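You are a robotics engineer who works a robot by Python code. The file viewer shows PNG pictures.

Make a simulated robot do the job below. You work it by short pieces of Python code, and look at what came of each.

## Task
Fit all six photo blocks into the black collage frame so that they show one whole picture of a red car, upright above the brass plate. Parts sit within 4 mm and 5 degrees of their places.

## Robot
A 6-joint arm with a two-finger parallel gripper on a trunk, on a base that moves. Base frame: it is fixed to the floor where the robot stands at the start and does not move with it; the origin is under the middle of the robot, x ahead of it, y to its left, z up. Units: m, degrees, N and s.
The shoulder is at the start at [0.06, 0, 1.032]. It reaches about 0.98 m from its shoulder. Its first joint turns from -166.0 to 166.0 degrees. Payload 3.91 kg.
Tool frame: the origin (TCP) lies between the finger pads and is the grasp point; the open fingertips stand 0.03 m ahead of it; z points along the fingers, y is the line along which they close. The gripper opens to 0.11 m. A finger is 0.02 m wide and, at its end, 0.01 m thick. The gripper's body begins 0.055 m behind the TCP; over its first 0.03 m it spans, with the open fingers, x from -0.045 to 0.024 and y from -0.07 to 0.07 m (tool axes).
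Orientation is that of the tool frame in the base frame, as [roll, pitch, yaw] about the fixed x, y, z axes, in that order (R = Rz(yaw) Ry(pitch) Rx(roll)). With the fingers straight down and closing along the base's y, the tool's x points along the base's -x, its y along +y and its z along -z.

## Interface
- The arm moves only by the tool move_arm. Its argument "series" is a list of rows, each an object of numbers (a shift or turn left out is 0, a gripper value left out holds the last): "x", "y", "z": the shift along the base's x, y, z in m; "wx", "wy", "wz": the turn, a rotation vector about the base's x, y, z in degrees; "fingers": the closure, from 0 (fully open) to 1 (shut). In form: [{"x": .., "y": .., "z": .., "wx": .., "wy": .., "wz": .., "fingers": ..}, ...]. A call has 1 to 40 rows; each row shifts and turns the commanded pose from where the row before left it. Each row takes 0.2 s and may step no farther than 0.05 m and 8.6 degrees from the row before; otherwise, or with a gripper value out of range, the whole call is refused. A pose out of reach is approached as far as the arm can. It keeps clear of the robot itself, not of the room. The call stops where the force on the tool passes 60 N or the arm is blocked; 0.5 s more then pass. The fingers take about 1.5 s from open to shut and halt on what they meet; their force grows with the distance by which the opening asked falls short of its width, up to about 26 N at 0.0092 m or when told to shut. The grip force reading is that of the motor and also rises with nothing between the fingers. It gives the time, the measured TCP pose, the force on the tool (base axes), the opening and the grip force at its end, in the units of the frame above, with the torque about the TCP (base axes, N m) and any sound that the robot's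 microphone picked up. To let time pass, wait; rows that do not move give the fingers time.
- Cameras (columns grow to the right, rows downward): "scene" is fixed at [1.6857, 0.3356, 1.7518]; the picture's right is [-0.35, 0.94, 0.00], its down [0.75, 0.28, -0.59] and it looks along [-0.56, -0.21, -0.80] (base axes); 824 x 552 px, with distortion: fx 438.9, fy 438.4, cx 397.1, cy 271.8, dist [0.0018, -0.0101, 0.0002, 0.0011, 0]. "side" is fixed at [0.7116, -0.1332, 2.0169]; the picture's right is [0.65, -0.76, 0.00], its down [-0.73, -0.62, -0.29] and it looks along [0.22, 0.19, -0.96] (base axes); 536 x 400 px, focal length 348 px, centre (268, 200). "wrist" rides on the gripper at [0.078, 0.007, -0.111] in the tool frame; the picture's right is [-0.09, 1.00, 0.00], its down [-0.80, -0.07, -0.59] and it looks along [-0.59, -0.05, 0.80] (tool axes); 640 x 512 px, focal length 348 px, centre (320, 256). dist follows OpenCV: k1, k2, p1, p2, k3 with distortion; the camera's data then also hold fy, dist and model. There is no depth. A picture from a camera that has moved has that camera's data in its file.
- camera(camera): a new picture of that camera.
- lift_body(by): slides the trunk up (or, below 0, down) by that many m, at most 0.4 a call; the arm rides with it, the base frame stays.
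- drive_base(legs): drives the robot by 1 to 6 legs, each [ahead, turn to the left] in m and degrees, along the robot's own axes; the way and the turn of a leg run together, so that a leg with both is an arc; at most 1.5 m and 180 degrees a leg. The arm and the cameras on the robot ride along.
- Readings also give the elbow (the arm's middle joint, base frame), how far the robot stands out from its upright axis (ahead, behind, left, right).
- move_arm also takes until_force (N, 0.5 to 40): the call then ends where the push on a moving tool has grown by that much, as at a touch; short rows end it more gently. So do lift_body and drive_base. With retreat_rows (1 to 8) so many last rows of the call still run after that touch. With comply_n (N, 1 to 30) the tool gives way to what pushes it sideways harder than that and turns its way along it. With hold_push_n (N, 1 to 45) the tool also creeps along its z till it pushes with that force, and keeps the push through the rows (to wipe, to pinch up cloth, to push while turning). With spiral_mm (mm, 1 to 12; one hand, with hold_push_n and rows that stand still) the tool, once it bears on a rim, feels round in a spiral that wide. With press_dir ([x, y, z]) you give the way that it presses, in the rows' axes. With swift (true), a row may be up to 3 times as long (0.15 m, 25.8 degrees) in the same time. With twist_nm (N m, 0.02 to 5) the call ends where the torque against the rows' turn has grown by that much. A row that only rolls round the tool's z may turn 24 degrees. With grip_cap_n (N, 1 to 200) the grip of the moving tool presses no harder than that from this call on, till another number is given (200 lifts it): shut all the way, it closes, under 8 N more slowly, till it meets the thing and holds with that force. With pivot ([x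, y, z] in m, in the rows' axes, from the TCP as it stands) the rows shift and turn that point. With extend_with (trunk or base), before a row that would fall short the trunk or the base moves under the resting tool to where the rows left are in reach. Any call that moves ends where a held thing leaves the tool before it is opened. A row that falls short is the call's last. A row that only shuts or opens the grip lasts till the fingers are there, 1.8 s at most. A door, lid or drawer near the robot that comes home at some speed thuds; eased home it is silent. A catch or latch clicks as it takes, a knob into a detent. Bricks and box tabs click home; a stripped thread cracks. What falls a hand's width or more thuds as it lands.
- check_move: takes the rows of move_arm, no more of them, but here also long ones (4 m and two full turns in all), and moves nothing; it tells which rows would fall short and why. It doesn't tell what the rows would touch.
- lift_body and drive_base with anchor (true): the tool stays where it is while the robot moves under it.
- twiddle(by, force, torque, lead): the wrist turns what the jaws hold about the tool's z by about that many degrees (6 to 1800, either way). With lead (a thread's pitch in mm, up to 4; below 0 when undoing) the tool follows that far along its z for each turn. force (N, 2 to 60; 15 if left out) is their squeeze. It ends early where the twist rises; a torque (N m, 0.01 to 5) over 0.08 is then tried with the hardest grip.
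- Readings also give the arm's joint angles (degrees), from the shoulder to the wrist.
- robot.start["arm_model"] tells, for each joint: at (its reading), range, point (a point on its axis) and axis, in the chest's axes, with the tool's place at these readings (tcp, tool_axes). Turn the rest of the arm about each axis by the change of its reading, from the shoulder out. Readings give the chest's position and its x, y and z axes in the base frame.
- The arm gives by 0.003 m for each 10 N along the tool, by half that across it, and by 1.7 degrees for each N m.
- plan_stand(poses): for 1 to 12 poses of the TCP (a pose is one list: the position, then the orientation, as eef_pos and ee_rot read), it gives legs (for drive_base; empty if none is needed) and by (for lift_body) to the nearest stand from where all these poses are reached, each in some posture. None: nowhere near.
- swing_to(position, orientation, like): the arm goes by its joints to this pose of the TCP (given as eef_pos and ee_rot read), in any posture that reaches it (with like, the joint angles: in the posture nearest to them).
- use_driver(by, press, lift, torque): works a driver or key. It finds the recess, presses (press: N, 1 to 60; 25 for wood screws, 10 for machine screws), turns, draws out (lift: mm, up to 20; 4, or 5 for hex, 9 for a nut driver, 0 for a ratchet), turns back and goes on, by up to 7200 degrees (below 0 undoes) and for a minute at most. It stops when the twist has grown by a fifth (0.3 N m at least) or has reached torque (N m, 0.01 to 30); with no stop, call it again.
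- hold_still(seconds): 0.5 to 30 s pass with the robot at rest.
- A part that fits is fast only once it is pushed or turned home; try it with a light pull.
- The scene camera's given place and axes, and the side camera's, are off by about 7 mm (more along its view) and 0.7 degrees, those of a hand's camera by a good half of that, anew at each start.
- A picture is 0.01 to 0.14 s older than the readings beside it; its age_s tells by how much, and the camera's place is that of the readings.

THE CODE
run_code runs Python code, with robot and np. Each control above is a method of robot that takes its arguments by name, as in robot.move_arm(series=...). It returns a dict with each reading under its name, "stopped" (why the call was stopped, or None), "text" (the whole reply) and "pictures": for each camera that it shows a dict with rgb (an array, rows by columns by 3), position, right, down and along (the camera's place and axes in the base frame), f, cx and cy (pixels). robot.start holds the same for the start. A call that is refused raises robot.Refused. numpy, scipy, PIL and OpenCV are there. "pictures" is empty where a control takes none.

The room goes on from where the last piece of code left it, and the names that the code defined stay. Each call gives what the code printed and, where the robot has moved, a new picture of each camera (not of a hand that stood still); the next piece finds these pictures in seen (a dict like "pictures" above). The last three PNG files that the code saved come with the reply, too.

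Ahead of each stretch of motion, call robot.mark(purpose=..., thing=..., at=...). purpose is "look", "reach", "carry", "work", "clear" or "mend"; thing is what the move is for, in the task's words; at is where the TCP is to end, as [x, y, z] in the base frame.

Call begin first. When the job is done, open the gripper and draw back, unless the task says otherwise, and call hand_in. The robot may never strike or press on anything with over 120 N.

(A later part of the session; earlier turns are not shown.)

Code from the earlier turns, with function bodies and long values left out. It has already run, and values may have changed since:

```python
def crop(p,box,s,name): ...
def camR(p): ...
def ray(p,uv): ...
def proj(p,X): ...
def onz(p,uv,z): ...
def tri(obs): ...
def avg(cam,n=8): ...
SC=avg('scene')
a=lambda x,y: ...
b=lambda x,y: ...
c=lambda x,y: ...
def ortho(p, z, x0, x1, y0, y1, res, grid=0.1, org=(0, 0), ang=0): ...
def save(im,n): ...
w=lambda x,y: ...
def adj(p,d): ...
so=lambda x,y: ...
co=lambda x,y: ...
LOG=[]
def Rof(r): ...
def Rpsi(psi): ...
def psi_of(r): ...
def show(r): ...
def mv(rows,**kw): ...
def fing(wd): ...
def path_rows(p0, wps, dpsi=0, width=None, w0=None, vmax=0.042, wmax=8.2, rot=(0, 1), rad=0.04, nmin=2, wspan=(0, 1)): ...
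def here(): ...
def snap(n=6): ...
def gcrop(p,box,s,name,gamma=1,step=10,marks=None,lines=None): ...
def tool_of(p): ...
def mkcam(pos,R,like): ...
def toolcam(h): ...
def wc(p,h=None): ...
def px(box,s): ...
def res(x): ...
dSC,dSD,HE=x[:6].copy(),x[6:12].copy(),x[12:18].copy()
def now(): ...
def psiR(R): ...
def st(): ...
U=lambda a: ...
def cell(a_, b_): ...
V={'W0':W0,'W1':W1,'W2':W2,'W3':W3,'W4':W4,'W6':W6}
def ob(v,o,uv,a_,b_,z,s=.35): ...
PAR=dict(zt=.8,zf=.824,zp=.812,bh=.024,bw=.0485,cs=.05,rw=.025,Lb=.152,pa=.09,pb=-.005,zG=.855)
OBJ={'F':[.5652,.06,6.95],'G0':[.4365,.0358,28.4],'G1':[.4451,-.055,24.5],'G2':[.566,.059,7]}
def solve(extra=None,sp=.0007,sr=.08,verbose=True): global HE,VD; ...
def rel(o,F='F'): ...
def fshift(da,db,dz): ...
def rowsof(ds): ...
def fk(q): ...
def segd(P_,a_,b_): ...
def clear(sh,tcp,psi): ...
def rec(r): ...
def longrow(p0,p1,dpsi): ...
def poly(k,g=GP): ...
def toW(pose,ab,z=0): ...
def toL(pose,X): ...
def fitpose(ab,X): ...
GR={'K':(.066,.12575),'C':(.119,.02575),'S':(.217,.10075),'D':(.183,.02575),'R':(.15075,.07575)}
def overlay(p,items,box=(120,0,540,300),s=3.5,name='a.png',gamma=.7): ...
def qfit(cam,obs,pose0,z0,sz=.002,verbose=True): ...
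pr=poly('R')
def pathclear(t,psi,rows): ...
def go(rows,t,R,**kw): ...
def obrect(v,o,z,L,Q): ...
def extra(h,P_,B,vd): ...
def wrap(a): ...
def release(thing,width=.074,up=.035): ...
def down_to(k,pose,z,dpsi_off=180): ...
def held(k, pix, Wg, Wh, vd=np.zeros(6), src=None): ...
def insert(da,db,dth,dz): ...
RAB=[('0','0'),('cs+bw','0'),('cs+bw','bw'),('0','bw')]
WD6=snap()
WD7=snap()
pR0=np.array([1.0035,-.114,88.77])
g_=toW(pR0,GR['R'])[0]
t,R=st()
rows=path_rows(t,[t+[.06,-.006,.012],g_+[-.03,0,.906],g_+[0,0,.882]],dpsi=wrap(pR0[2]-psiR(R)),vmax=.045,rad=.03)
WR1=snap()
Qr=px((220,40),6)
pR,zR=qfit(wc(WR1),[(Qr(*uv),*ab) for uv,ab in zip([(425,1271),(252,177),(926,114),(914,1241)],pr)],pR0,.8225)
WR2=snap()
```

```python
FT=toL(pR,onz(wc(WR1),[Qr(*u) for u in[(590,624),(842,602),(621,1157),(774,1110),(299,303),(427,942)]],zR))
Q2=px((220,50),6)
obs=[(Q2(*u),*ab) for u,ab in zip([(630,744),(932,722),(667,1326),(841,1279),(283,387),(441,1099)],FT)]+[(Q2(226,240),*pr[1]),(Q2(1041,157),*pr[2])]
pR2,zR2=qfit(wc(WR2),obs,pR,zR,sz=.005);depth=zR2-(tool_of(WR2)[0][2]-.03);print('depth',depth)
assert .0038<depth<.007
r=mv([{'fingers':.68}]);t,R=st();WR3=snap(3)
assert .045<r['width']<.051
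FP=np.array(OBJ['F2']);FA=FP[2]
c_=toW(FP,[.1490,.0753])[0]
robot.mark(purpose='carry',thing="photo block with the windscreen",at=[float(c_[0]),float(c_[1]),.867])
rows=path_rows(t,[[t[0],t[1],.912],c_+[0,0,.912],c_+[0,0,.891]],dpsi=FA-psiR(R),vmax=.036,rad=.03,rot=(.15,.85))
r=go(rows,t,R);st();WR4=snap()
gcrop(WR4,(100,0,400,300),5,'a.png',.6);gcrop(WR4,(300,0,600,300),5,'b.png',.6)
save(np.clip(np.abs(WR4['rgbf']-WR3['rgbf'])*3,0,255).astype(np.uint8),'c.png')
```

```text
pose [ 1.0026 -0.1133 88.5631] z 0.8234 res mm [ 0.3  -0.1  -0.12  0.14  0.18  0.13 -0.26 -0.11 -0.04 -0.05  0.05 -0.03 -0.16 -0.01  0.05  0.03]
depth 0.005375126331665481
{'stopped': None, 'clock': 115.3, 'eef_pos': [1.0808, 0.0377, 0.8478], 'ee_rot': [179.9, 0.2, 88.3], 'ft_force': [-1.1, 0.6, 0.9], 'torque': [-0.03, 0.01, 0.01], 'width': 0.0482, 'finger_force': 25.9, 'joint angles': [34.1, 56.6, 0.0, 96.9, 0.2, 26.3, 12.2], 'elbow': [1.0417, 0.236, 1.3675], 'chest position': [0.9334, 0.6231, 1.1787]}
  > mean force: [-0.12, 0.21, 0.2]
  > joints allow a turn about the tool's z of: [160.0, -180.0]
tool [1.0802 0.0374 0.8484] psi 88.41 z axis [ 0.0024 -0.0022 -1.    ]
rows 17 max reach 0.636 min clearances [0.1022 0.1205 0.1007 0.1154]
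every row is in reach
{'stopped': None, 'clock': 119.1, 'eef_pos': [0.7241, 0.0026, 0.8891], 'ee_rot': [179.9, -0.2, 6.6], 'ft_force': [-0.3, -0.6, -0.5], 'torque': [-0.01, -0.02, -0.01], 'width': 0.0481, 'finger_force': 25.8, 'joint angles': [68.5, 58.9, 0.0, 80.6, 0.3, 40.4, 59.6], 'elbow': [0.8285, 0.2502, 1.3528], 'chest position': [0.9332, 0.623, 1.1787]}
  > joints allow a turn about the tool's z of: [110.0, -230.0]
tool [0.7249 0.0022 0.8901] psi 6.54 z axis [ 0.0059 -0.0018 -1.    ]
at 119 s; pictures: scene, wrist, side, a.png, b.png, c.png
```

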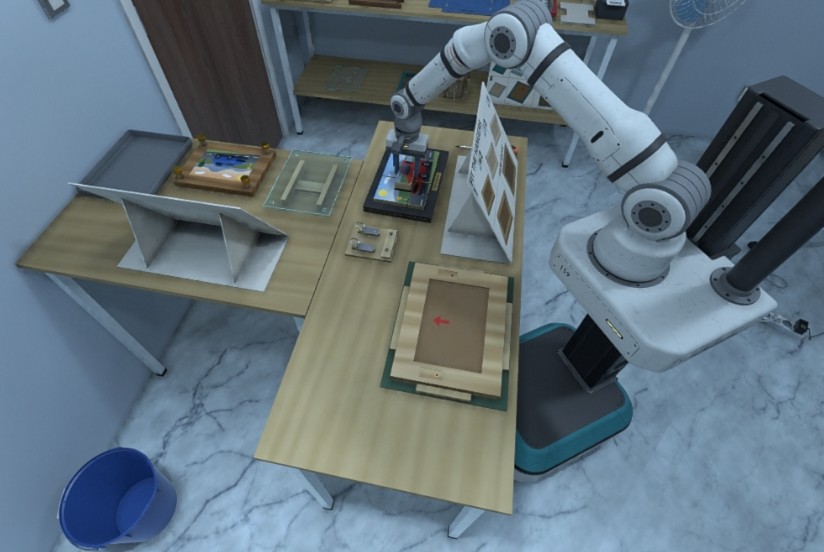

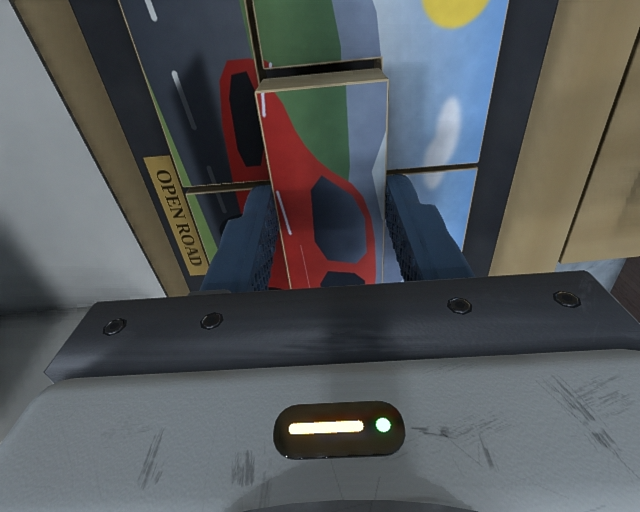

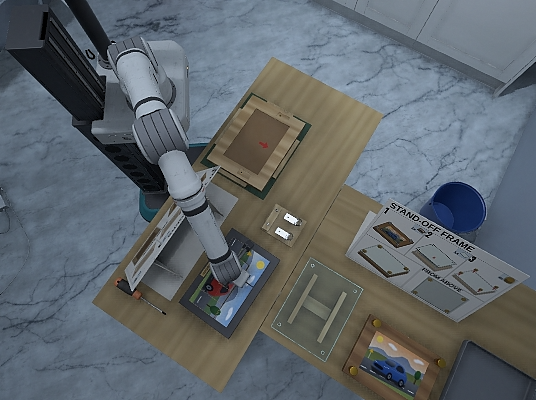

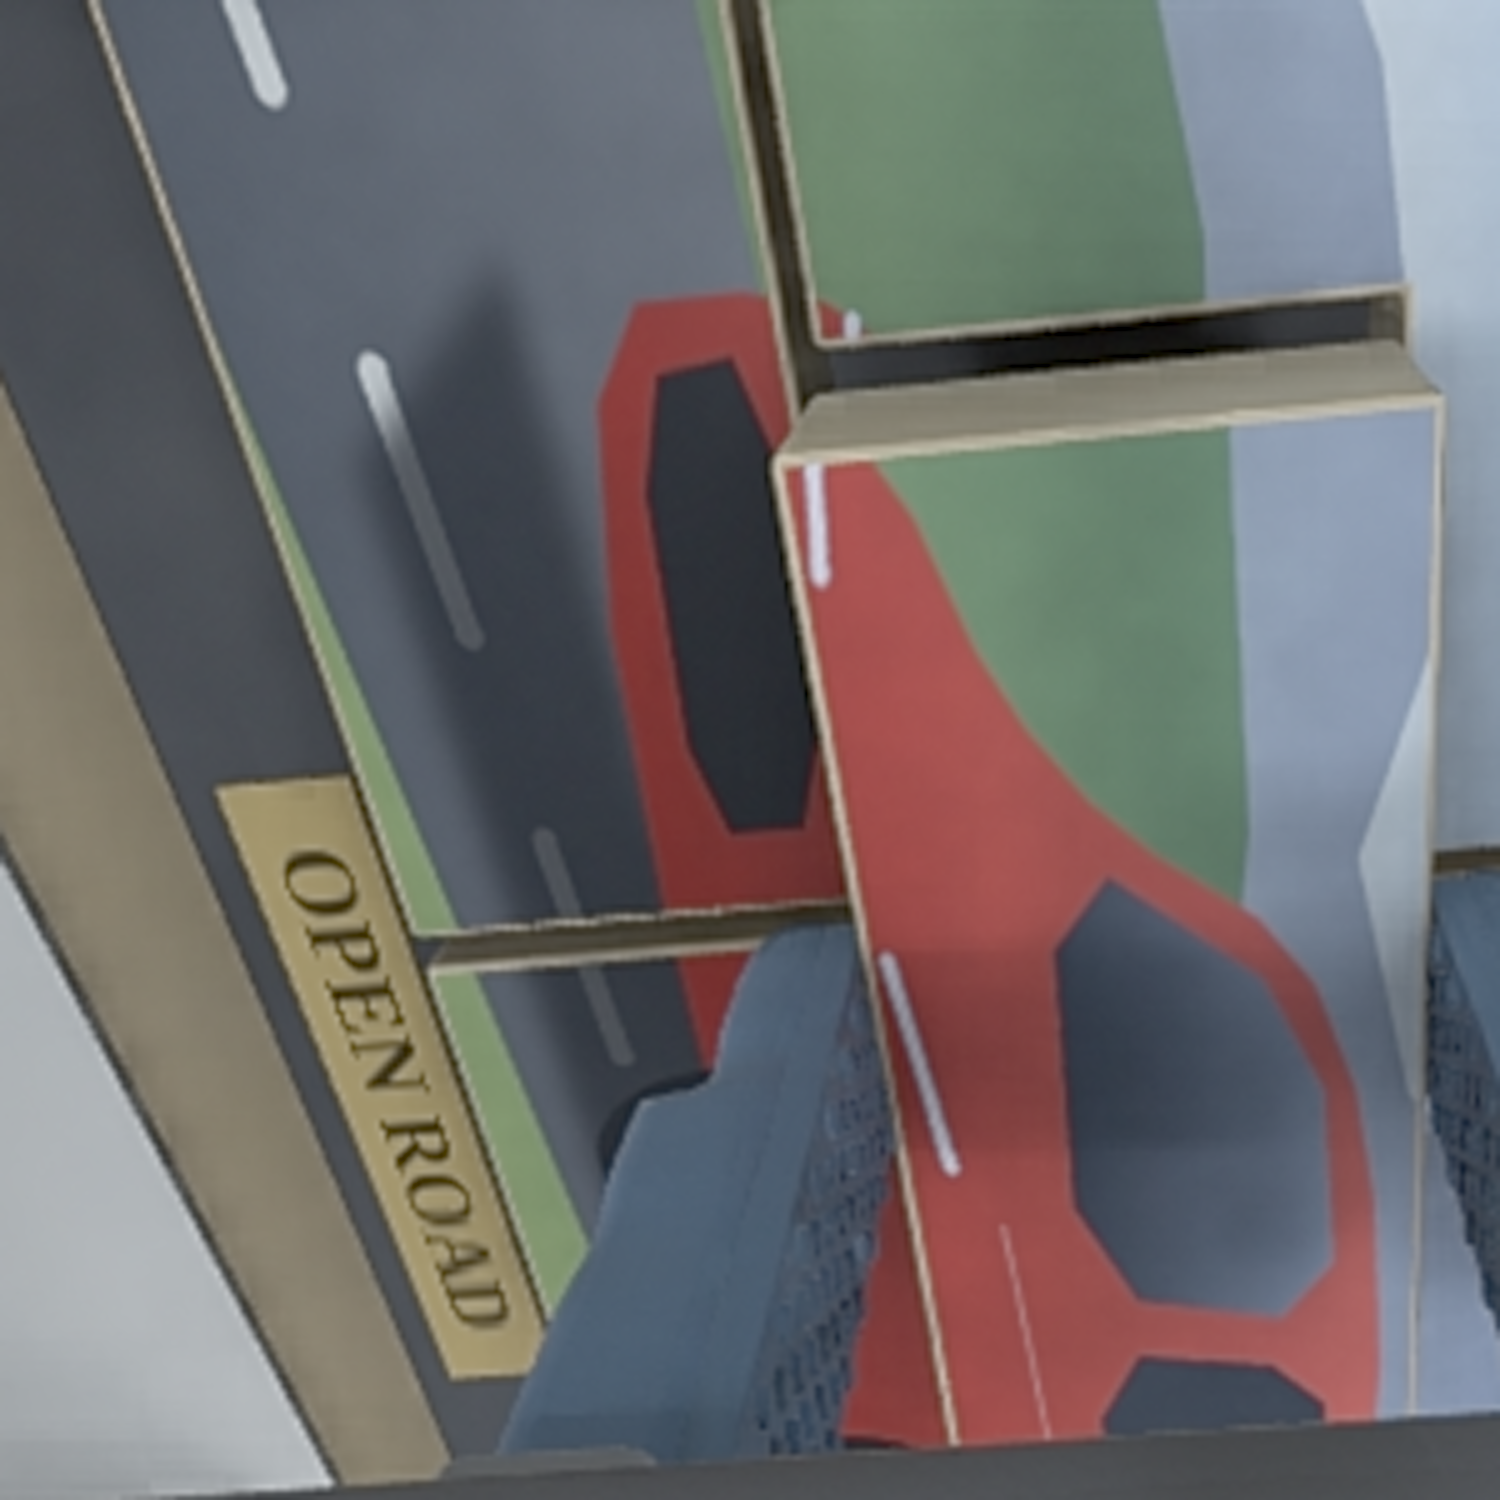

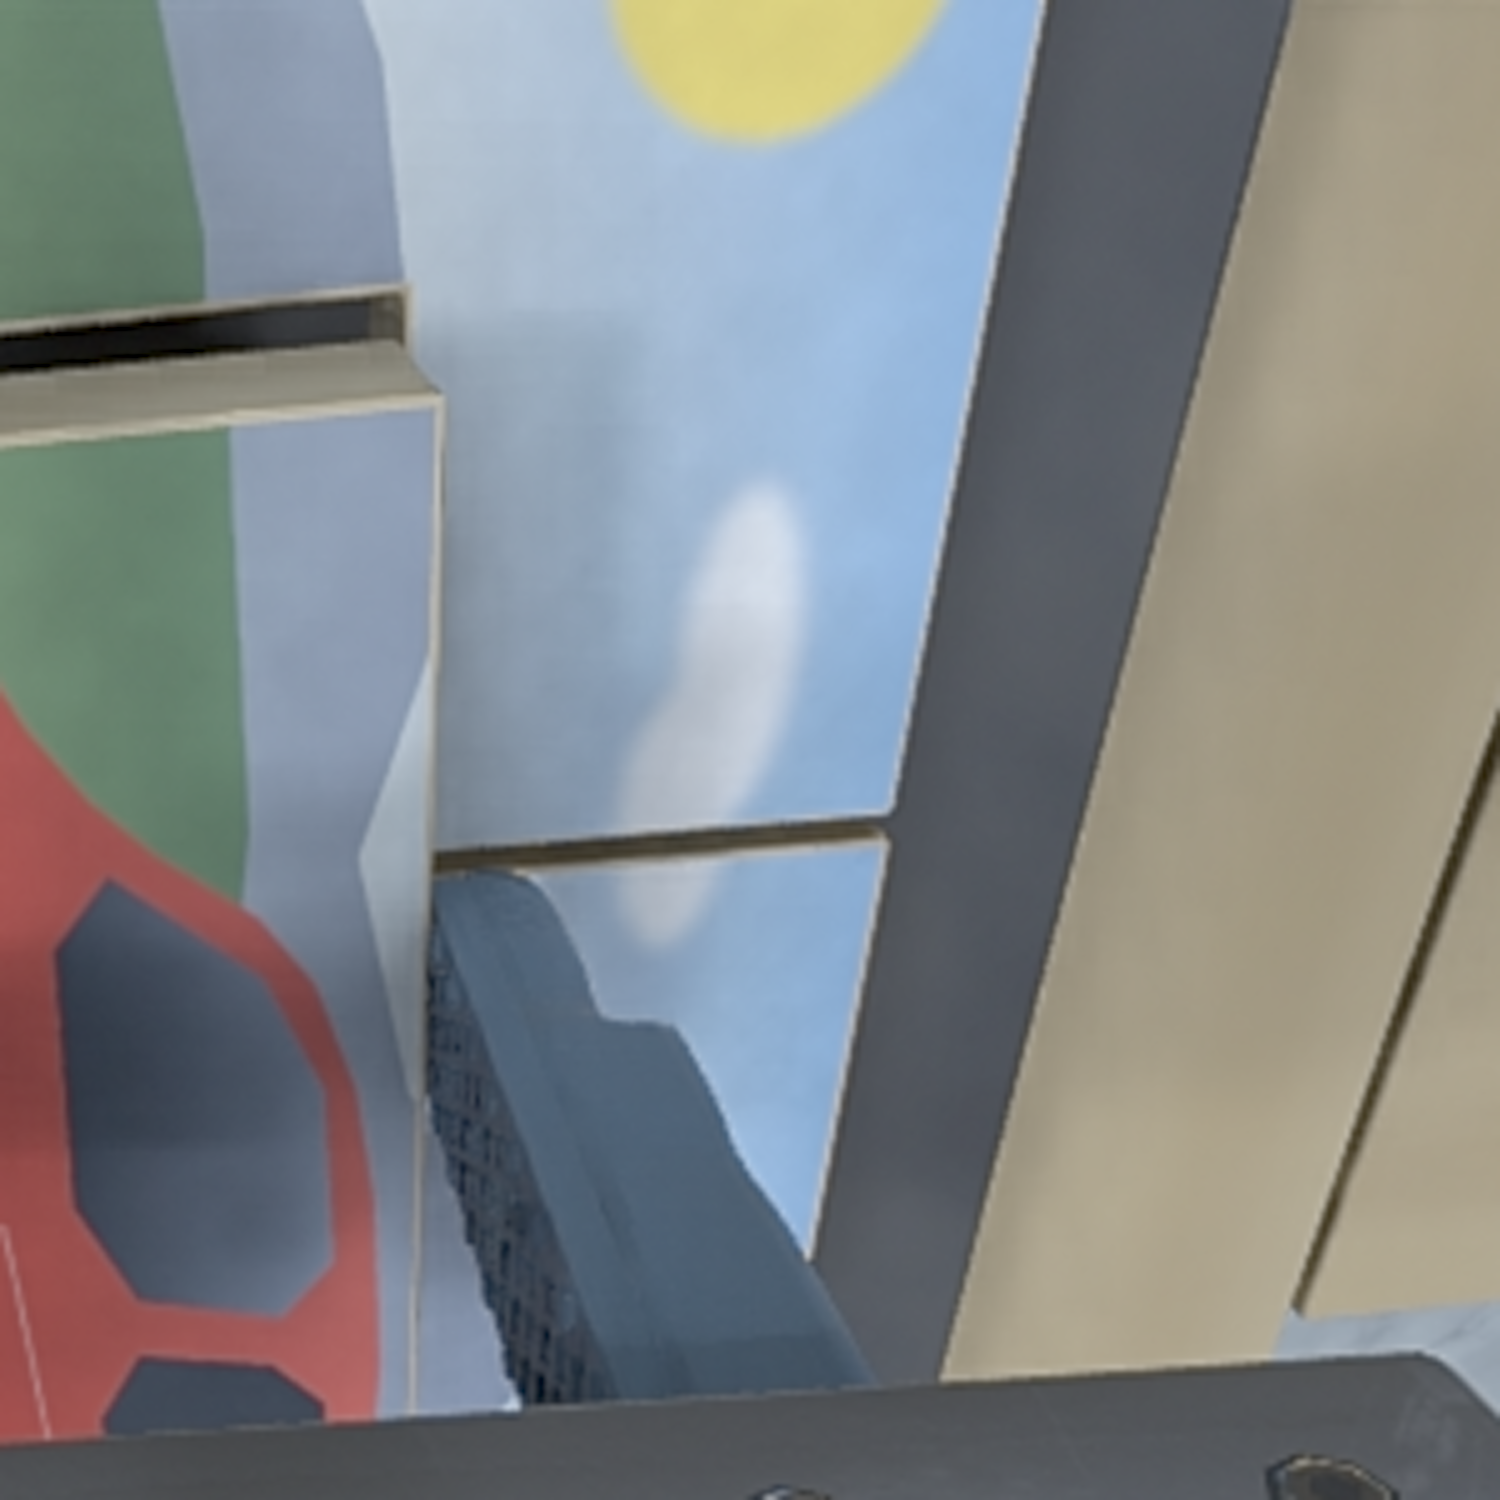

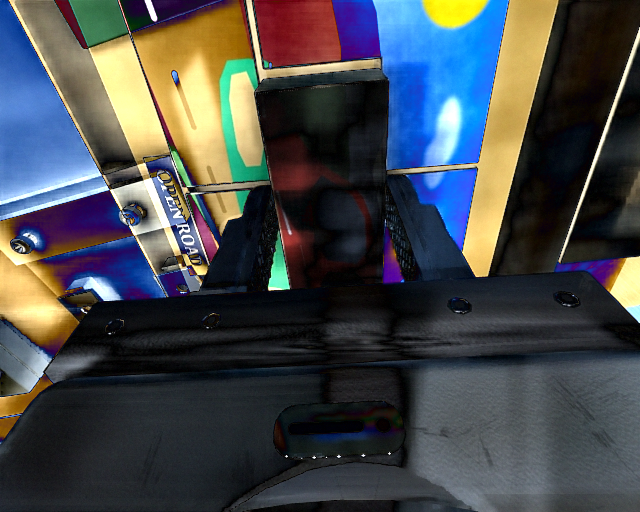

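```python
Qa=px((100,0),5);Qb=px((300,0),5);Q7=px((160,0),3)
v='D7';V[v]=WD7;OBJ['DP']=list(OBJ['D4'])
for uv,ab in zip([(389,703),(290,93),(652,56),(646,683)],RAB): ob(v,'DP',Q7(*uv),*ab,'zp+bh',.6)
ob(v,'SP',Q7(662,418),'cs','-cs','zp+bh',.6);ob(v,'SP',Q7(667,52),'cs+bw','-cs','zp+bh',.6);ob(v,'SP',Q7(975,392),'cs','0','zp+bh',.6);ob(v,'SP',Q7(1195,639),'0','bw','zp+bh',.6);ob(v,'KP',Q7(1191,650),'bw+2*cs','bw','zp+bh',.6)
ob(v,'CP',Q7(543,811),'ha','hb','zp+bh',.5);ob(v,'CP',Q7(392,715),'bw+cs','0','zp+bh',.6);ob(v,'CP',Q7(646,696),'bw+cs','bw','zp+bh',.6)
ob(v,'F2',Q7(353,613),'La-pa','pb','zf+.001',.5);ob(v,'F2',Q7(104,6),None,'-rw','zf',.5);ob(v,'F2',Q7(237,552),None,'-rw','zf',.5)
v='R4';V[v]=WR4;PAR['zR']=.865;OBJ['R4']=list(toW(FP,[.1,.051])[0][:2])+[FA]
ob(v,'F2',Qa(215,787),'La-pa','pb2','zf+.001');ob(v,'F2',Qa(450,1381),'pa','pb2','zf+.001');ob(v,'F2',Qb(1291,10),None,'Lb+rw','zf-.0003');ob(v,'F2',Qb(942,1372),None,'Lb+rw','zf-.0003');ob(v,'F2',Qa(445,1445),None,'-rw','zf-.0003')
ob(v,'SP',Qa(815,350),'cs','-cs','zp+bh');ob(v,'SP',Qa(1404,293),'cs','0','zp+bh');ob(v,'SP',Qa(759,10),None,'-cs','zp+bh');ob(v,'SP',Qb(896,812),'0','bw','zp+bh');ob(v,'SP',Qb(1046,10),None,'bw','zp+bh');ob(v,'SP',Qb(445,851),'0',None,'zp+bh')
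ob(v,'KP',Qb(891,835),'bw+2*cs','bw','zp+bh');ob(v,'KP',Qb(814,1245),None,'bw','zp+bh')
ob(v,'CP',Qa(425,968),'bw+cs','0','zp+bh');ob(v,'DP',Qa(414,938),'0','0','zp+bh');ob(v,'DP',Qa(90,10),None,'0','zp+bh');ob(v,'DP',Qa(729,10),None,'bw','zp+bh');ob(v,'DP',Qa(798,390),None,'bw','zp+bh')
RPX=[Qa(772,458),Qa(1446,390),Qa(950,1438),Qa(1418,1408)]
for uv,ab in zip(RPX,[('cs+bw','0'),('cs+bw','bw'),(None,'0'),(None,'bw')]): ob(v,'R4',uv,*ab,'zR',.5)
solve(extra,verbose=False);print(HE,{k:round(float(v),4) for k,v in PAR.items()})
for k in('GP','KP','CP','SP','DP','R4'): print(k,rel(k,'F2')*[1000,1000,1])
FP=np.array(OBJ['F2']);FA=FP[2]
ROB=[(RPX[0],*pr[1]),(RPX[1],*pr[2]),(RPX[2],None,pr[0][1]),(RPX[3],None,pr[2][1])]+[(Qa(*u),*ab) for u,ab in zip([(1110,877),(1358,858),(1139,1357),(1284,1318),(821,580),(952,1169)],FT)]
top,bot=held('R',ROB,WR3,WR4,VD['R4'],pR)
print(np.c_[toL(FP,bot)*1000,bot[:,2],top[:,2]])
bw,cs=PAR['bw'],PAR['cs']
f_=lambda o,ab:np.round(toL(FP,toW(OBJ[o],ab))*1000,1).tolist()
print('S',f_('SP',[[cs,-cs],[cs,0],[0,0]]),'C',f_('CP',[[bw,bw],[bw,bw+cs],[cs+bw,bw]]),'D',f_('DP',[[0,bw],[cs,bw]]),'K',f_('KP',[[.1,0],[.148,0]]),VD['R4'])
```

```text
[-0.0046 -0.005  -0.0007  0.0002 -0.0013 -0.0036] {'zt': 0.8003, 'zf': 0.8241, 'zp': 0.8135, 'bh': 0.0228, 'bw': 0.0489, 'cs': 0.0497, 'rw': 0.0254, 'Lb': 0.1507, 'pa': 0.0849, 'pb': -0.0056, 'zG': 0.853, 'zG3': 0.8378, 'zK': 0.865, 'pb2': -0.0201, 'zK5': 0.8384, 'zC': 0.8637, 'La': 0.25, 'zC5': 0.8402, 'zS': 0.8648, 'zS5': 0.8404, 'ha': 0.0726, 'hb': 0.028, 'zD': 0.8662, 'zR': 0.8643}
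GP [0.2058 1.2337 0.101 ]
KP [  0.5001 101.6566   0.0607]
CP [49.3776  0.4144  0.0168]
SP [151.0987 101.4147  -0.0354]
DP [151.1729   0.4666  -0.1393]
R4 [99.3832 51.3204 -0.1587]
pose [ 1.0004 -0.1119 88.3993] z 0.8234 res mm [-0.17 -0.02  0.15 -0.04 -0.16  0.22  0.14  0.05 -0.12  0.11  0.23 -0.   -0.16 -0.15 -0.1   0.05  0.02 -0.05]
[[ 99.8194  51.4032   0.8417   0.8645]
 [198.3156  51.855    0.8424   0.8652]
 [198.0928 100.3545   0.8424   0.8653]
 [ 99.5966  99.9026   0.8417   0.8645]]
S [[200.8, 51.8], [200.8, 101.4], [151.1, 101.4]] C [[98.2, 49.3], [98.3, 98.9], [147.9, 49.2]] D [[151.1, 49.3], [200.7, 49.4]] K [[100.5, 101.6], [148.5, 101.5]] [-0.0001  0.0002 -0.0003 -0.0009  0.0003 -0.0008]
at 119 s; pictures: none, as the robot has not moved
```

```python
r=insert(.0005,-.0004,.2,.0225);WR5=snap()
gcrop(WR5,(100,0,560,300),3.3,'a.png',.6)
```

```text
tool [0.7249 0.0022 0.8901] psi 6.54 z axis [ 0.0059 -0.0018 -1.    ]
{'stopped': None, 'clock': 120.7, 'eef_pos': [0.7248, 0.0017, 0.8673], 'ee_rot': [179.9, -0.2, 6.6], 'ft_force': [-0.4, 0.2, -1.2], 'torque': [0.01, 0.0, 0.01], 'width': 0.0481, 'finger_force': 25.7, 'joint angles': [68.4, 61.2, 0.0, 79.9, 0.4, 38.9, 59.7], 'elbow': [0.8283, 0.2432, 1.3369], 'chest position': [0.9334, 0.6232, 1.1787]}
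  > joints allow a turn about the tool's z of: [110.0, -230.0]
tool [0.7255 0.0031 0.8689] psi 6.64 z axis [ 0.0034 -0.0017 -1.    ]
at 121 s; pictures: scene, wrist, side, a.png
```

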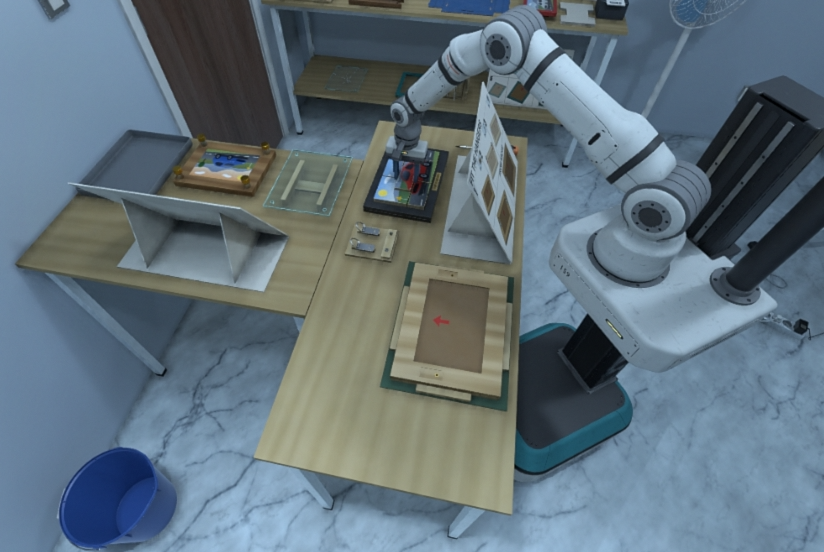

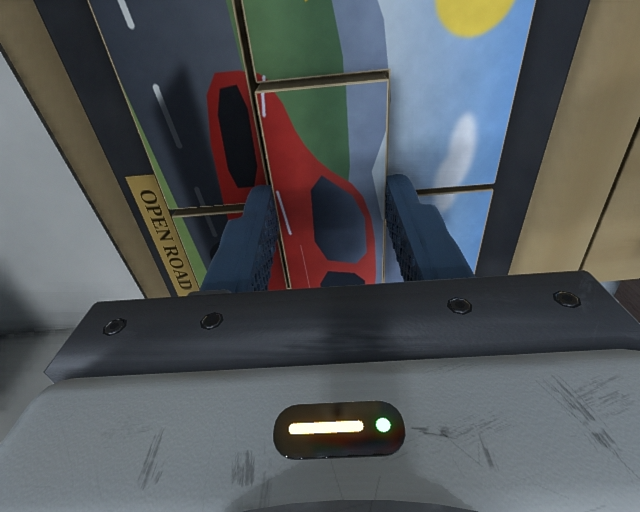

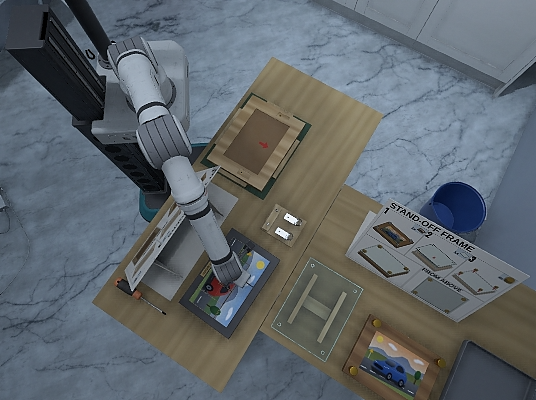

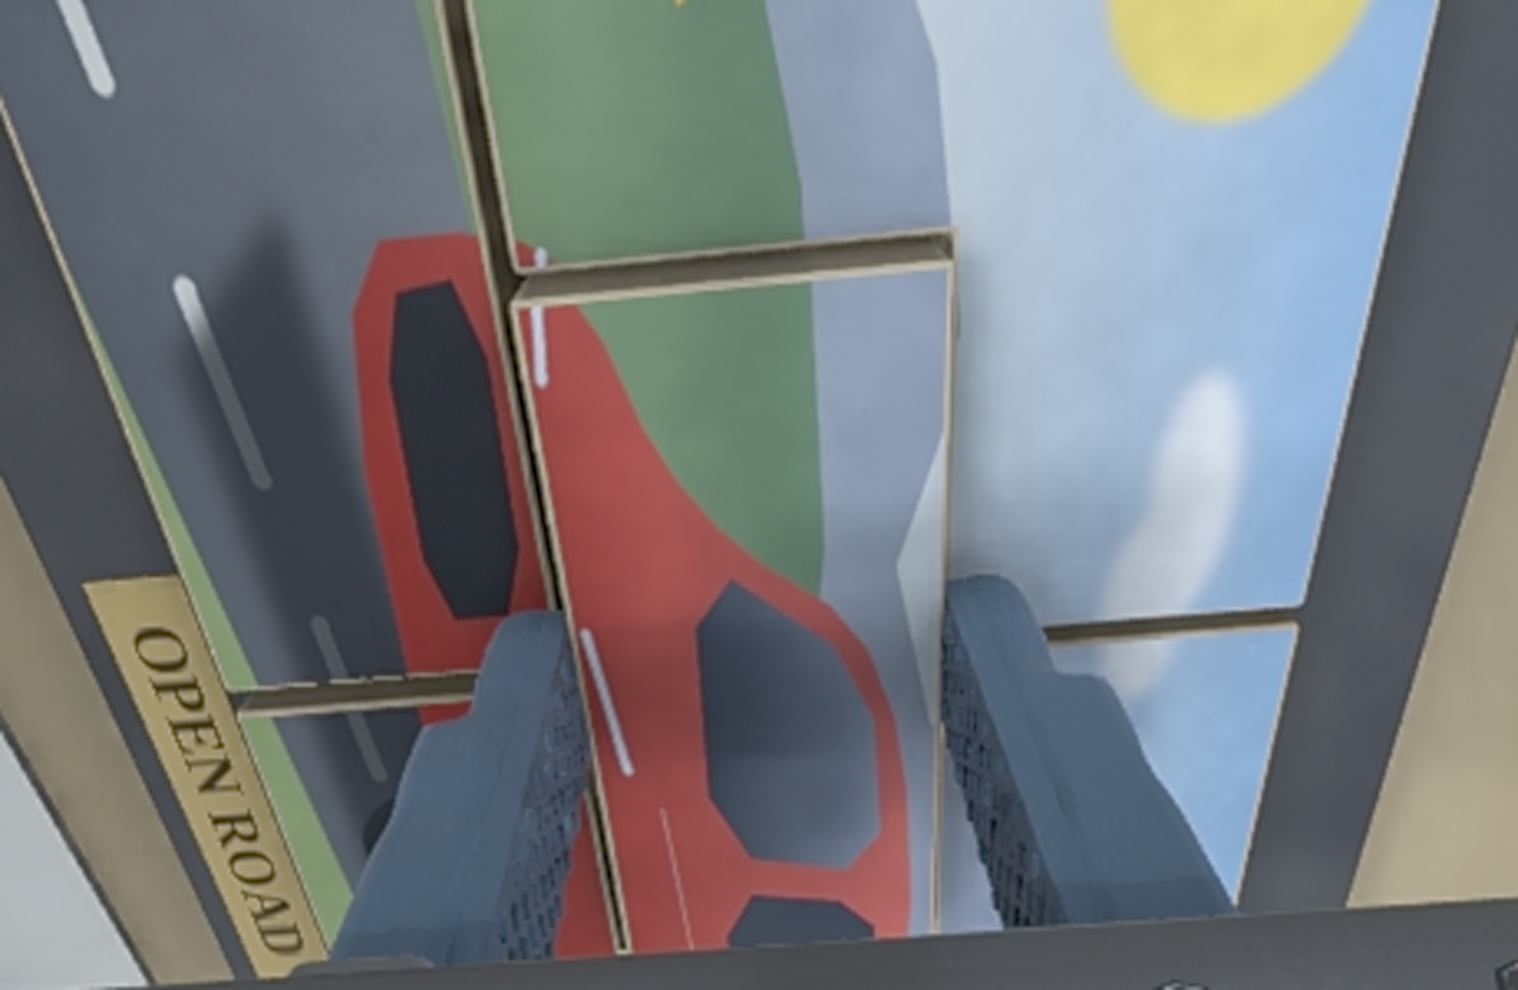

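```python
r=mv([{'z':-.0012}],until_force=3)
r=release('photo block with the windscreen',width=.07,up=.04);WR7=snap()
gcrop(WR7,(100,0,400,300),5,'a.png',.6);gcrop(WR7,(300,0,600,300),5,'b.png',.6)
```

```text
{'stopped': "stopped in row 1: the force on the tool changed by as much as was asked; the commanded pose now lies on the row's line, as far along as the tool got", 'clock': 121.7, 'eef_pos': [0.7248, 0.0016, 0.8672], 'ee_rot': [179.9, -0.1, 6.8], 'ft_force': [0.0, -1.2, 1.1], 'torque': [0.02, 0.01, -0.01], 'width': 0.0481, 'finger_force': 26.3, 'joint angles': [68.4, 61.2, 0.0, 79.8, 0.2, 39.0, 59.7], 'elbow': [0.8302, 0.2444, 1.3387], 'chest position': [0.9334, 0.6231, 1.1786]}
  > joints allow a turn about the tool's z of: [110.0, -230.0]
  > stopped in row 1: the force on the tool changed by as much as was asked; the commanded pose now lies on the row's line, as far along as the tool got
{'stopped': None, 'clock': 123.5, 'eef_pos': [0.7263, 0.0016, 0.9082], 'ee_rot': [179.9, -0.1, 6.8], 'ft_force': [-0.6, -0.2, -0.2], 'torque': [0.0, -0.02, 0.02], 'width': 0.0702, 'finger_force': 0.1, 'joint angles': [68.4, 56.8, 0.0, 81.4, 0.1, 41.8, 59.7], 'elbow': [0.8362, 0.2556, 1.3642], 'chest position': [0.9333, 0.6229, 1.1786]}
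  > joints allow a turn about the tool's z of: [110.0, -230.0]
at 123 s; pictures: scene, wrist, side, a.png, b.png
```

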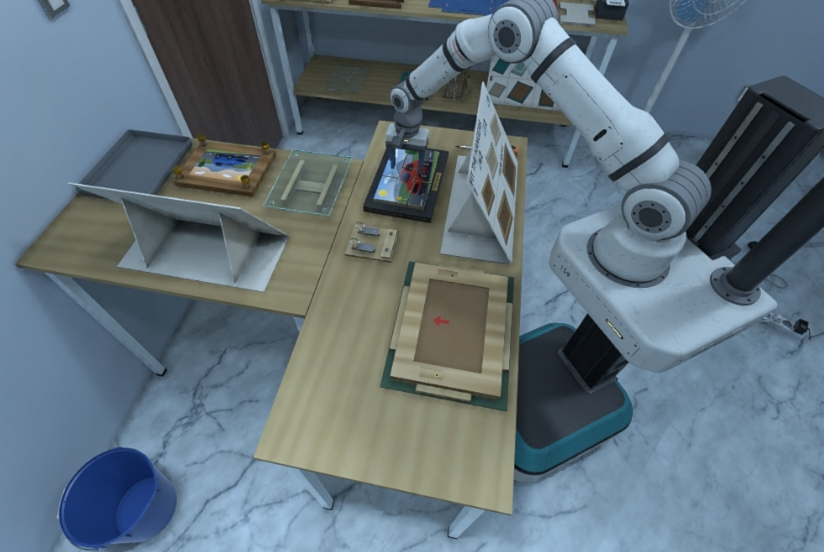

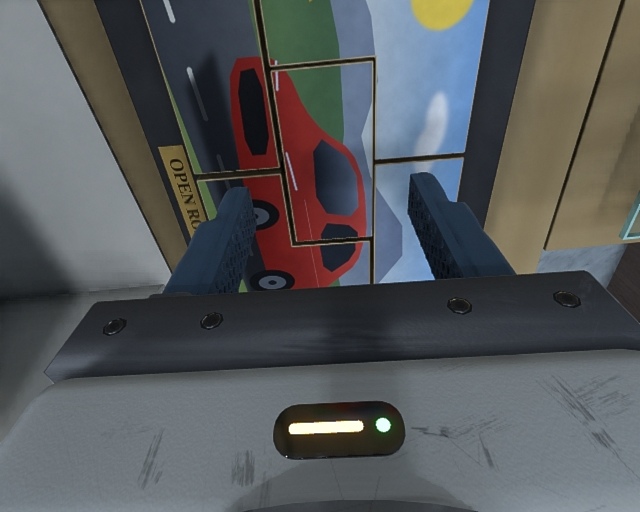

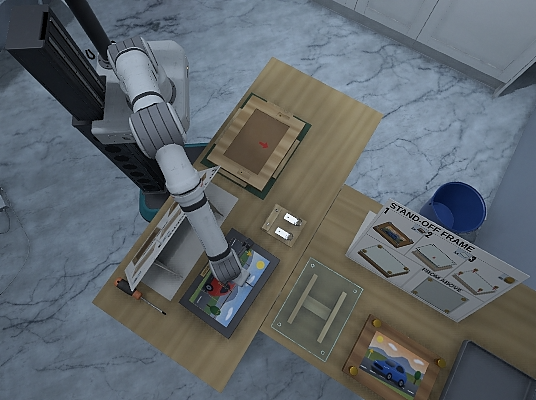

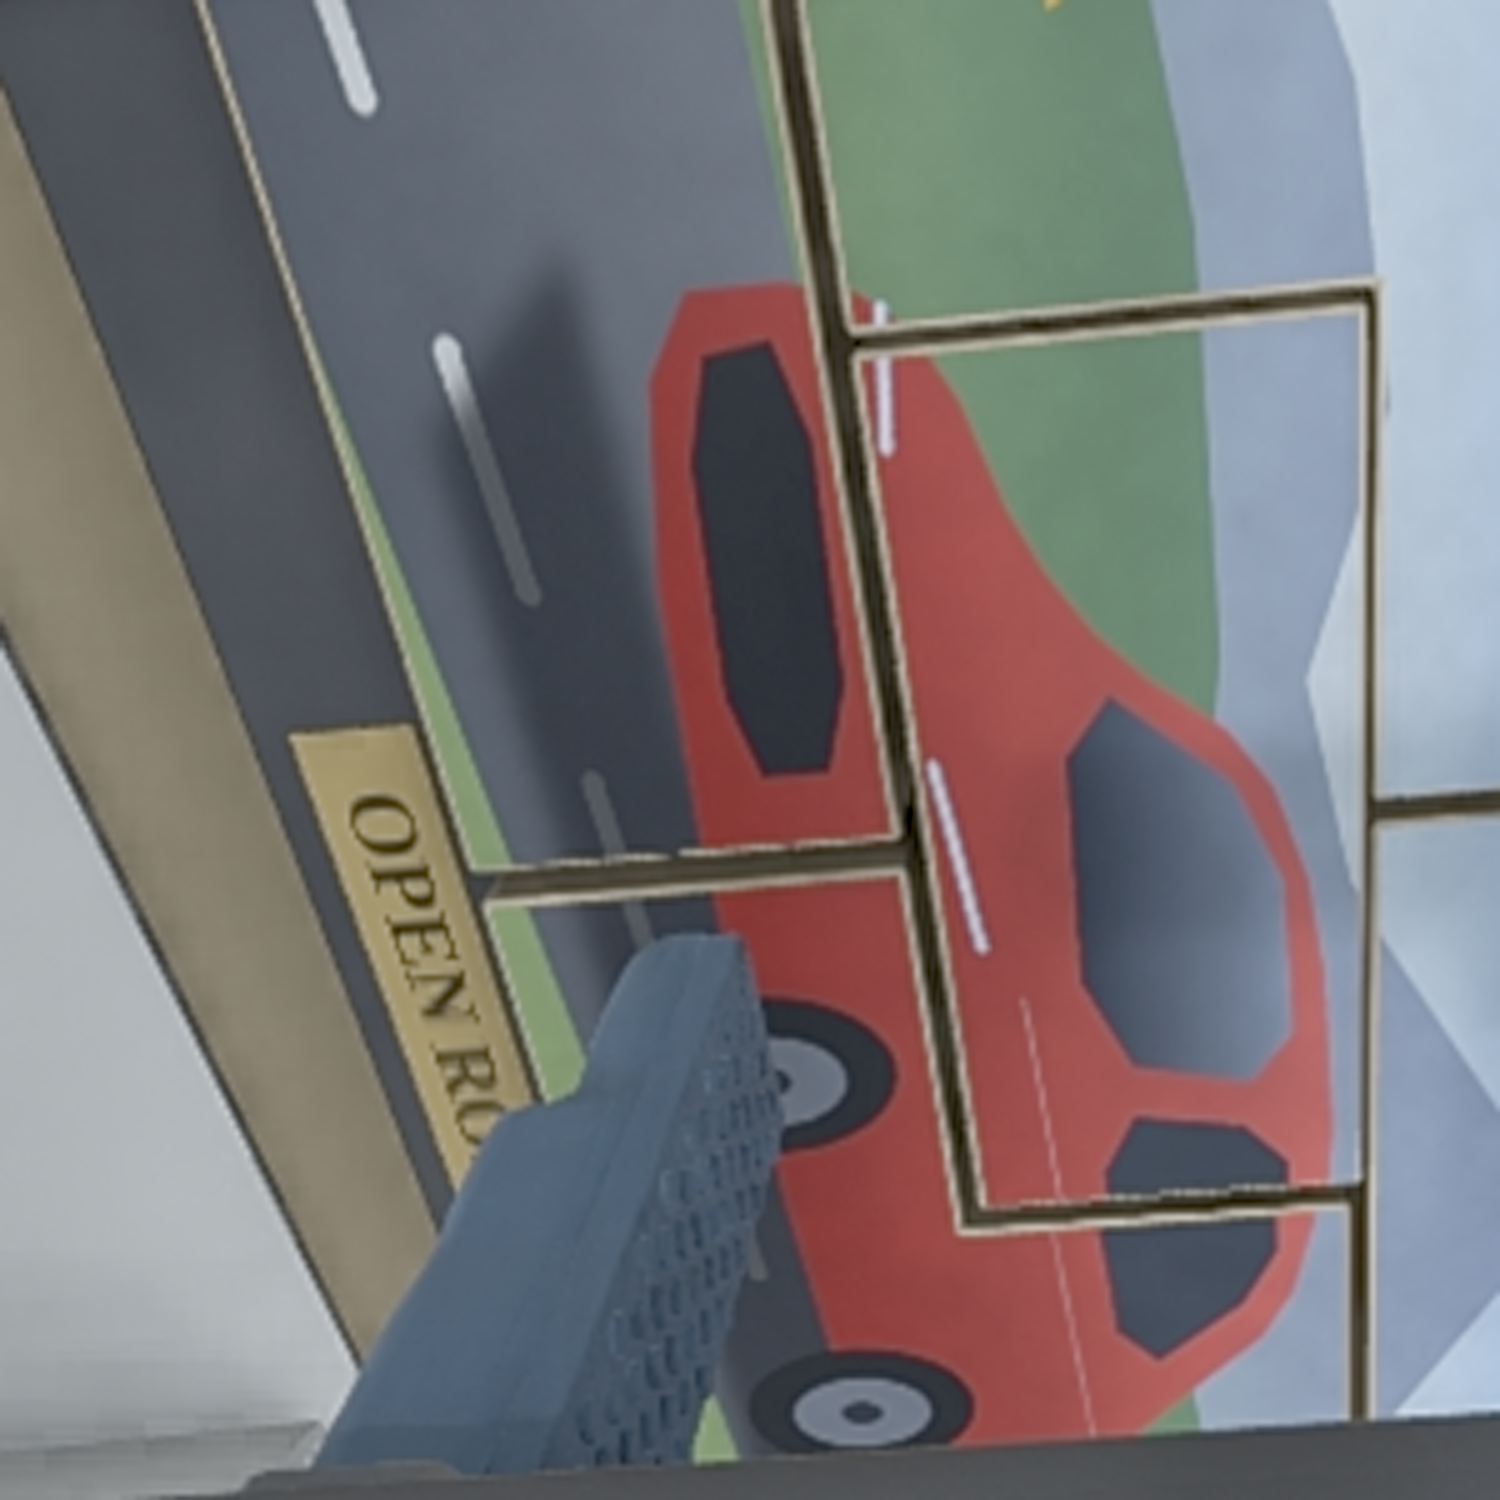

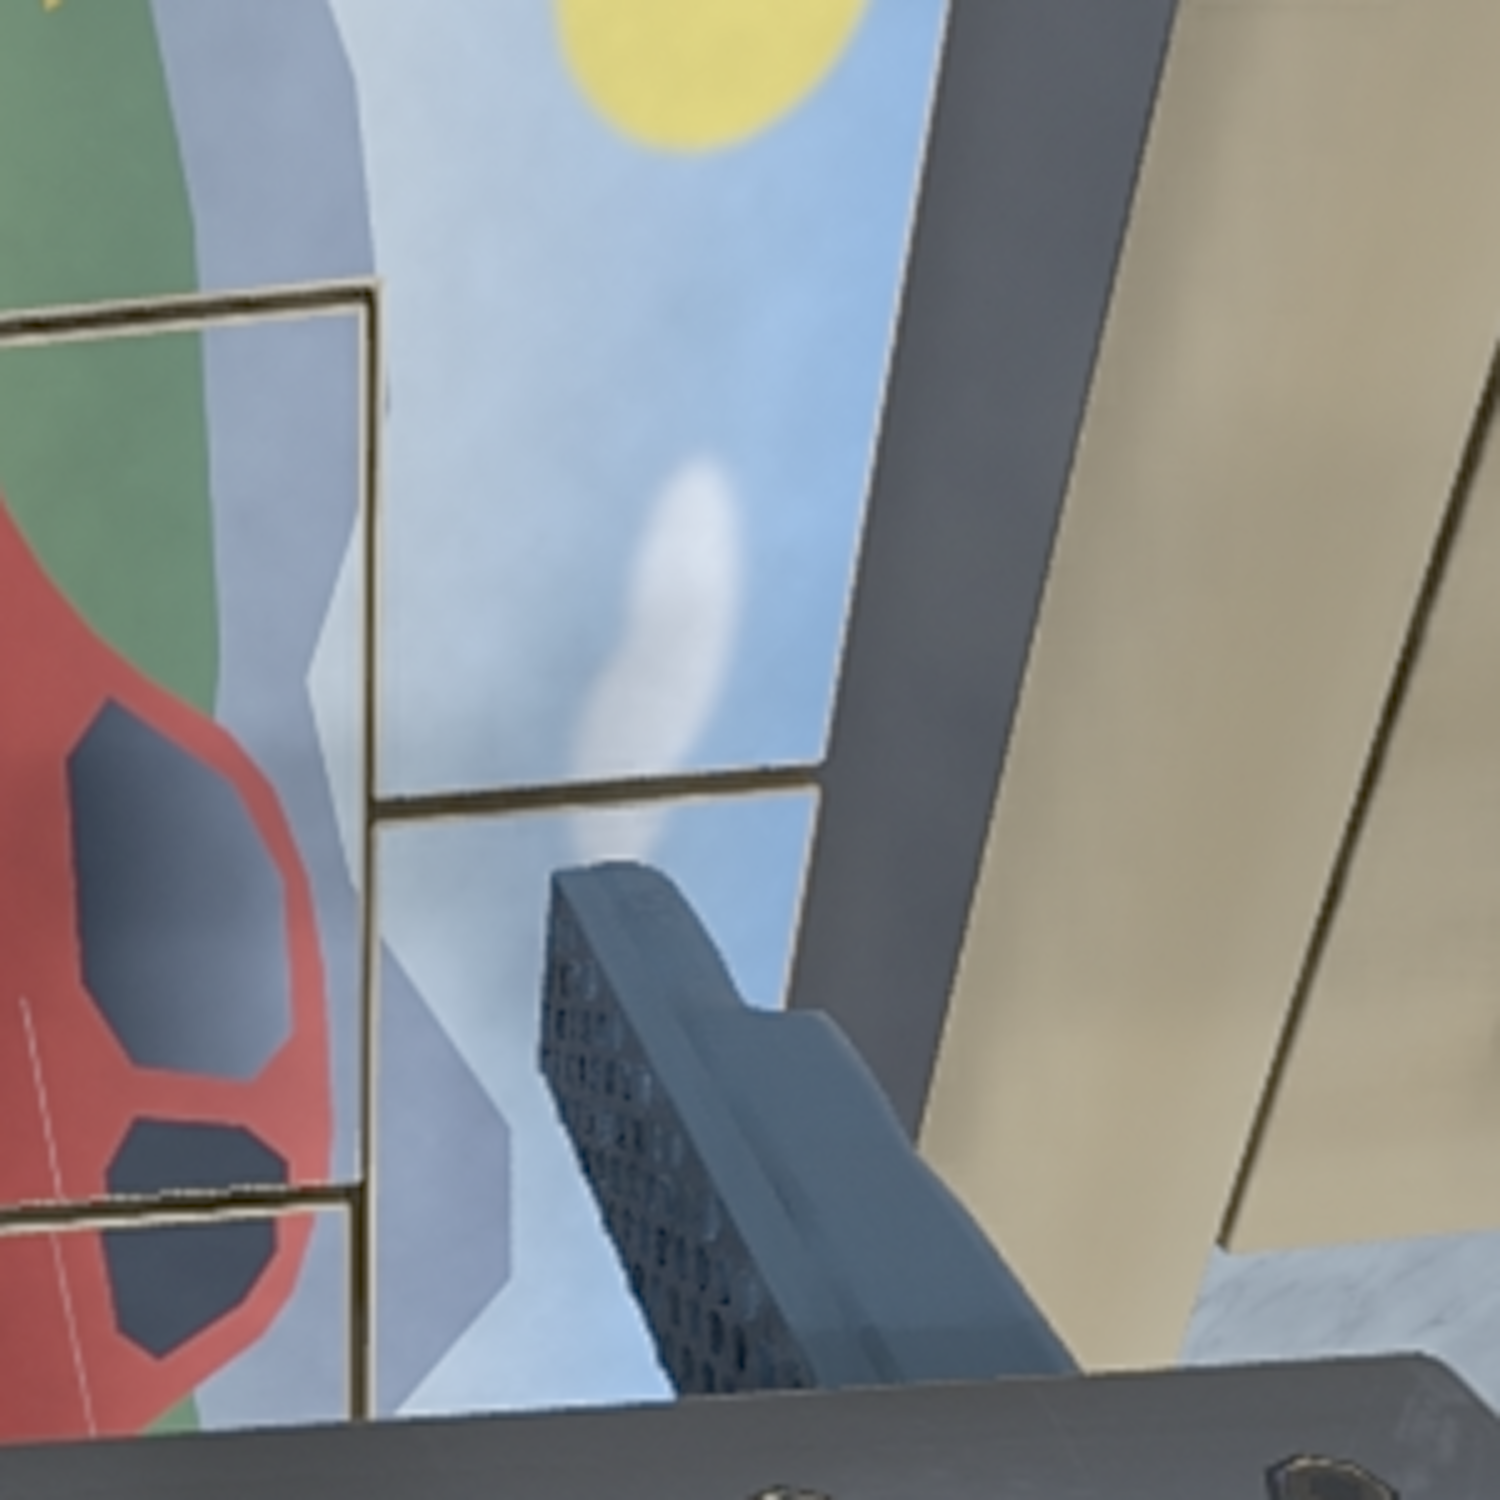

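```python
v='R7';V[v]=WR7;PAR['zRP']=.8363;OBJ['RP']=list(OBJ['R4'])
ob(v,'F2',Qa(287,734),'La-pa','pb2','zf+.001');ob(v,'F2',Qb(1177,10),None,'Lb+rw','zf-.0003');ob(v,'F2',Qb(920,1135),None,'Lb+rw','zf-.0003');ob(v,'F2',Qa(434,1222),None,'-rw','zf-.0003')
ob(v,'SP',Qa(846,332),'cs','-cs','zp+bh');ob(v,'SP',Qa(1376,285),'cs','0','zp+bh');ob(v,'SP',Qb(828,762),'0','bw','zp+bh');ob(v,'SP',Qb(374,802),'0','0','zp+bh')
ob(v,'KP',Qb(824,784),'bw+2*cs','bw','zp+bh');ob(v,'KP',Qb(373,824),'bw+2*cs','0','zp+bh')
ob(v,'CP',Qa(482,901),'bw+cs','0','zp+bh');ob(v,'CP',Qa(906,868),'bw+cs','bw','zp+bh');ob(v,'CP',Qa(962,1229),'bw','bw','zp+bh');ob(v,'CP',Qa(1352,1203),'bw','bw+cs','zp+bh')
ob(v,'DP',Qa(471,875),'0','0','zp+bh');ob(v,'DP',Qa(903,840),'0','bw','zp+bh')
for uv,ab in zip([(981,1211),(852,353),(1366,302),(1363,1185)],RAB): ob(v,'RP',Qa(*uv),*ab,'zRP',.5)
solve(extra,verbose=False);print('top of the others %.4f, of the last %.4f'%(PAR['zp']+PAR['bh'],PAR['zRP']))
m0=(PAR['Lb']-PAR['bw']-2*PAR['cs'])/2
for k,ab in(('GP',(0,0)),('KP',(0,2)),('CP',(1,0)),('SP',(3,2)),('DP',(3,0)),('RP',(2,1))): print(k,'off its place (mm, mm, deg)',np.round((rel(k,'F2')-[m0+ab[0]*PAR['cs'],m0+ab[1]*PAR['cs'],0])*[1000,1000,1],1))
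assert abs(PAR['zRP']-PAR['zp']-PAR['bh'])<.0015
robot.mark(purpose='clear',thing='black collage frame',at=[.795,.008,1.08])
t,R=st()
r=go(path_rows(t,[[.795,.008,1.08]],width=.11,vmax=.04),t,R);WE=snap()
SCe=avg('scene');SDe=avg('side')
im=ortho(wc(WE),.8363,-.04,.29,-.19,.04,.0003,0,org=FP[:2],ang=FA)[::-1,::-1]
im2=ortho(adj(SCe,dSC),.8363,-.04,.29,-.19,.04,.0003,0,org=FP[:2],ang=FA)[::-1,::-1]
save(np.ascontiguousarray(im),'a.png');save(np.ascontiguousarray(im2),'b.png')
save(np.clip(np.abs(SCe['rgbf']-SC['rgbf']).max(2)*4,0,255).astype(np.uint8),'c.png')
print([l for q in LOG for l in q['text'].split('\n') if 'sound' in l or 'heard' in l or 'thud' in l])
```

```text
top of the others 0.8366, of the last 0.8364
GP off its place (mm, mm, deg) [-1.   0.   0.1]
KP off its place (mm, mm, deg) [-0.7  1.1  0.1]
CP off its place (mm, mm, deg) [-1.5 -0.8 -0. ]
SP off its place (mm, mm, deg) [ 0.8  0.8 -0. ]
DP off its place (mm, mm, deg) [ 0.9 -0.7 -0.1]
RP off its place (mm, mm, deg) [ 0.1  0.8 -0. ]
tool [0.7249 0.0013 0.9104] psi 6.80 z axis [ 0.0023 -0.0004 -1.    ]
rows 6 max reach 0.633 min clearances [0.1168 0.1221 0.0886 0.1527]
every row is in reach
{'stopped': None, 'clock': 125.1, 'eef_pos': [0.7958, 0.0065, 1.0771], 'ee_rot': [179.9, -0.1, 6.8], 'ft_force': [1.0, 0.3, -0.1], 'torque': [0.01, 0.03, -0.02], 'width': 0.1099, 'finger_force': 0.0, 'joint angles': [62.4, 38.4, 0.0, 87.3, 0.1, 54.3, 65.7], 'elbow': [0.8901, 0.3153, 1.4657], 'chest position': [0.9334, 0.623, 1.1786]}
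  > joints allow a turn about the tool's z of: [100.0, -230.0]
[]
at 125 s; pictures: scene, wrist, side, a.png, b.png, c.png
```

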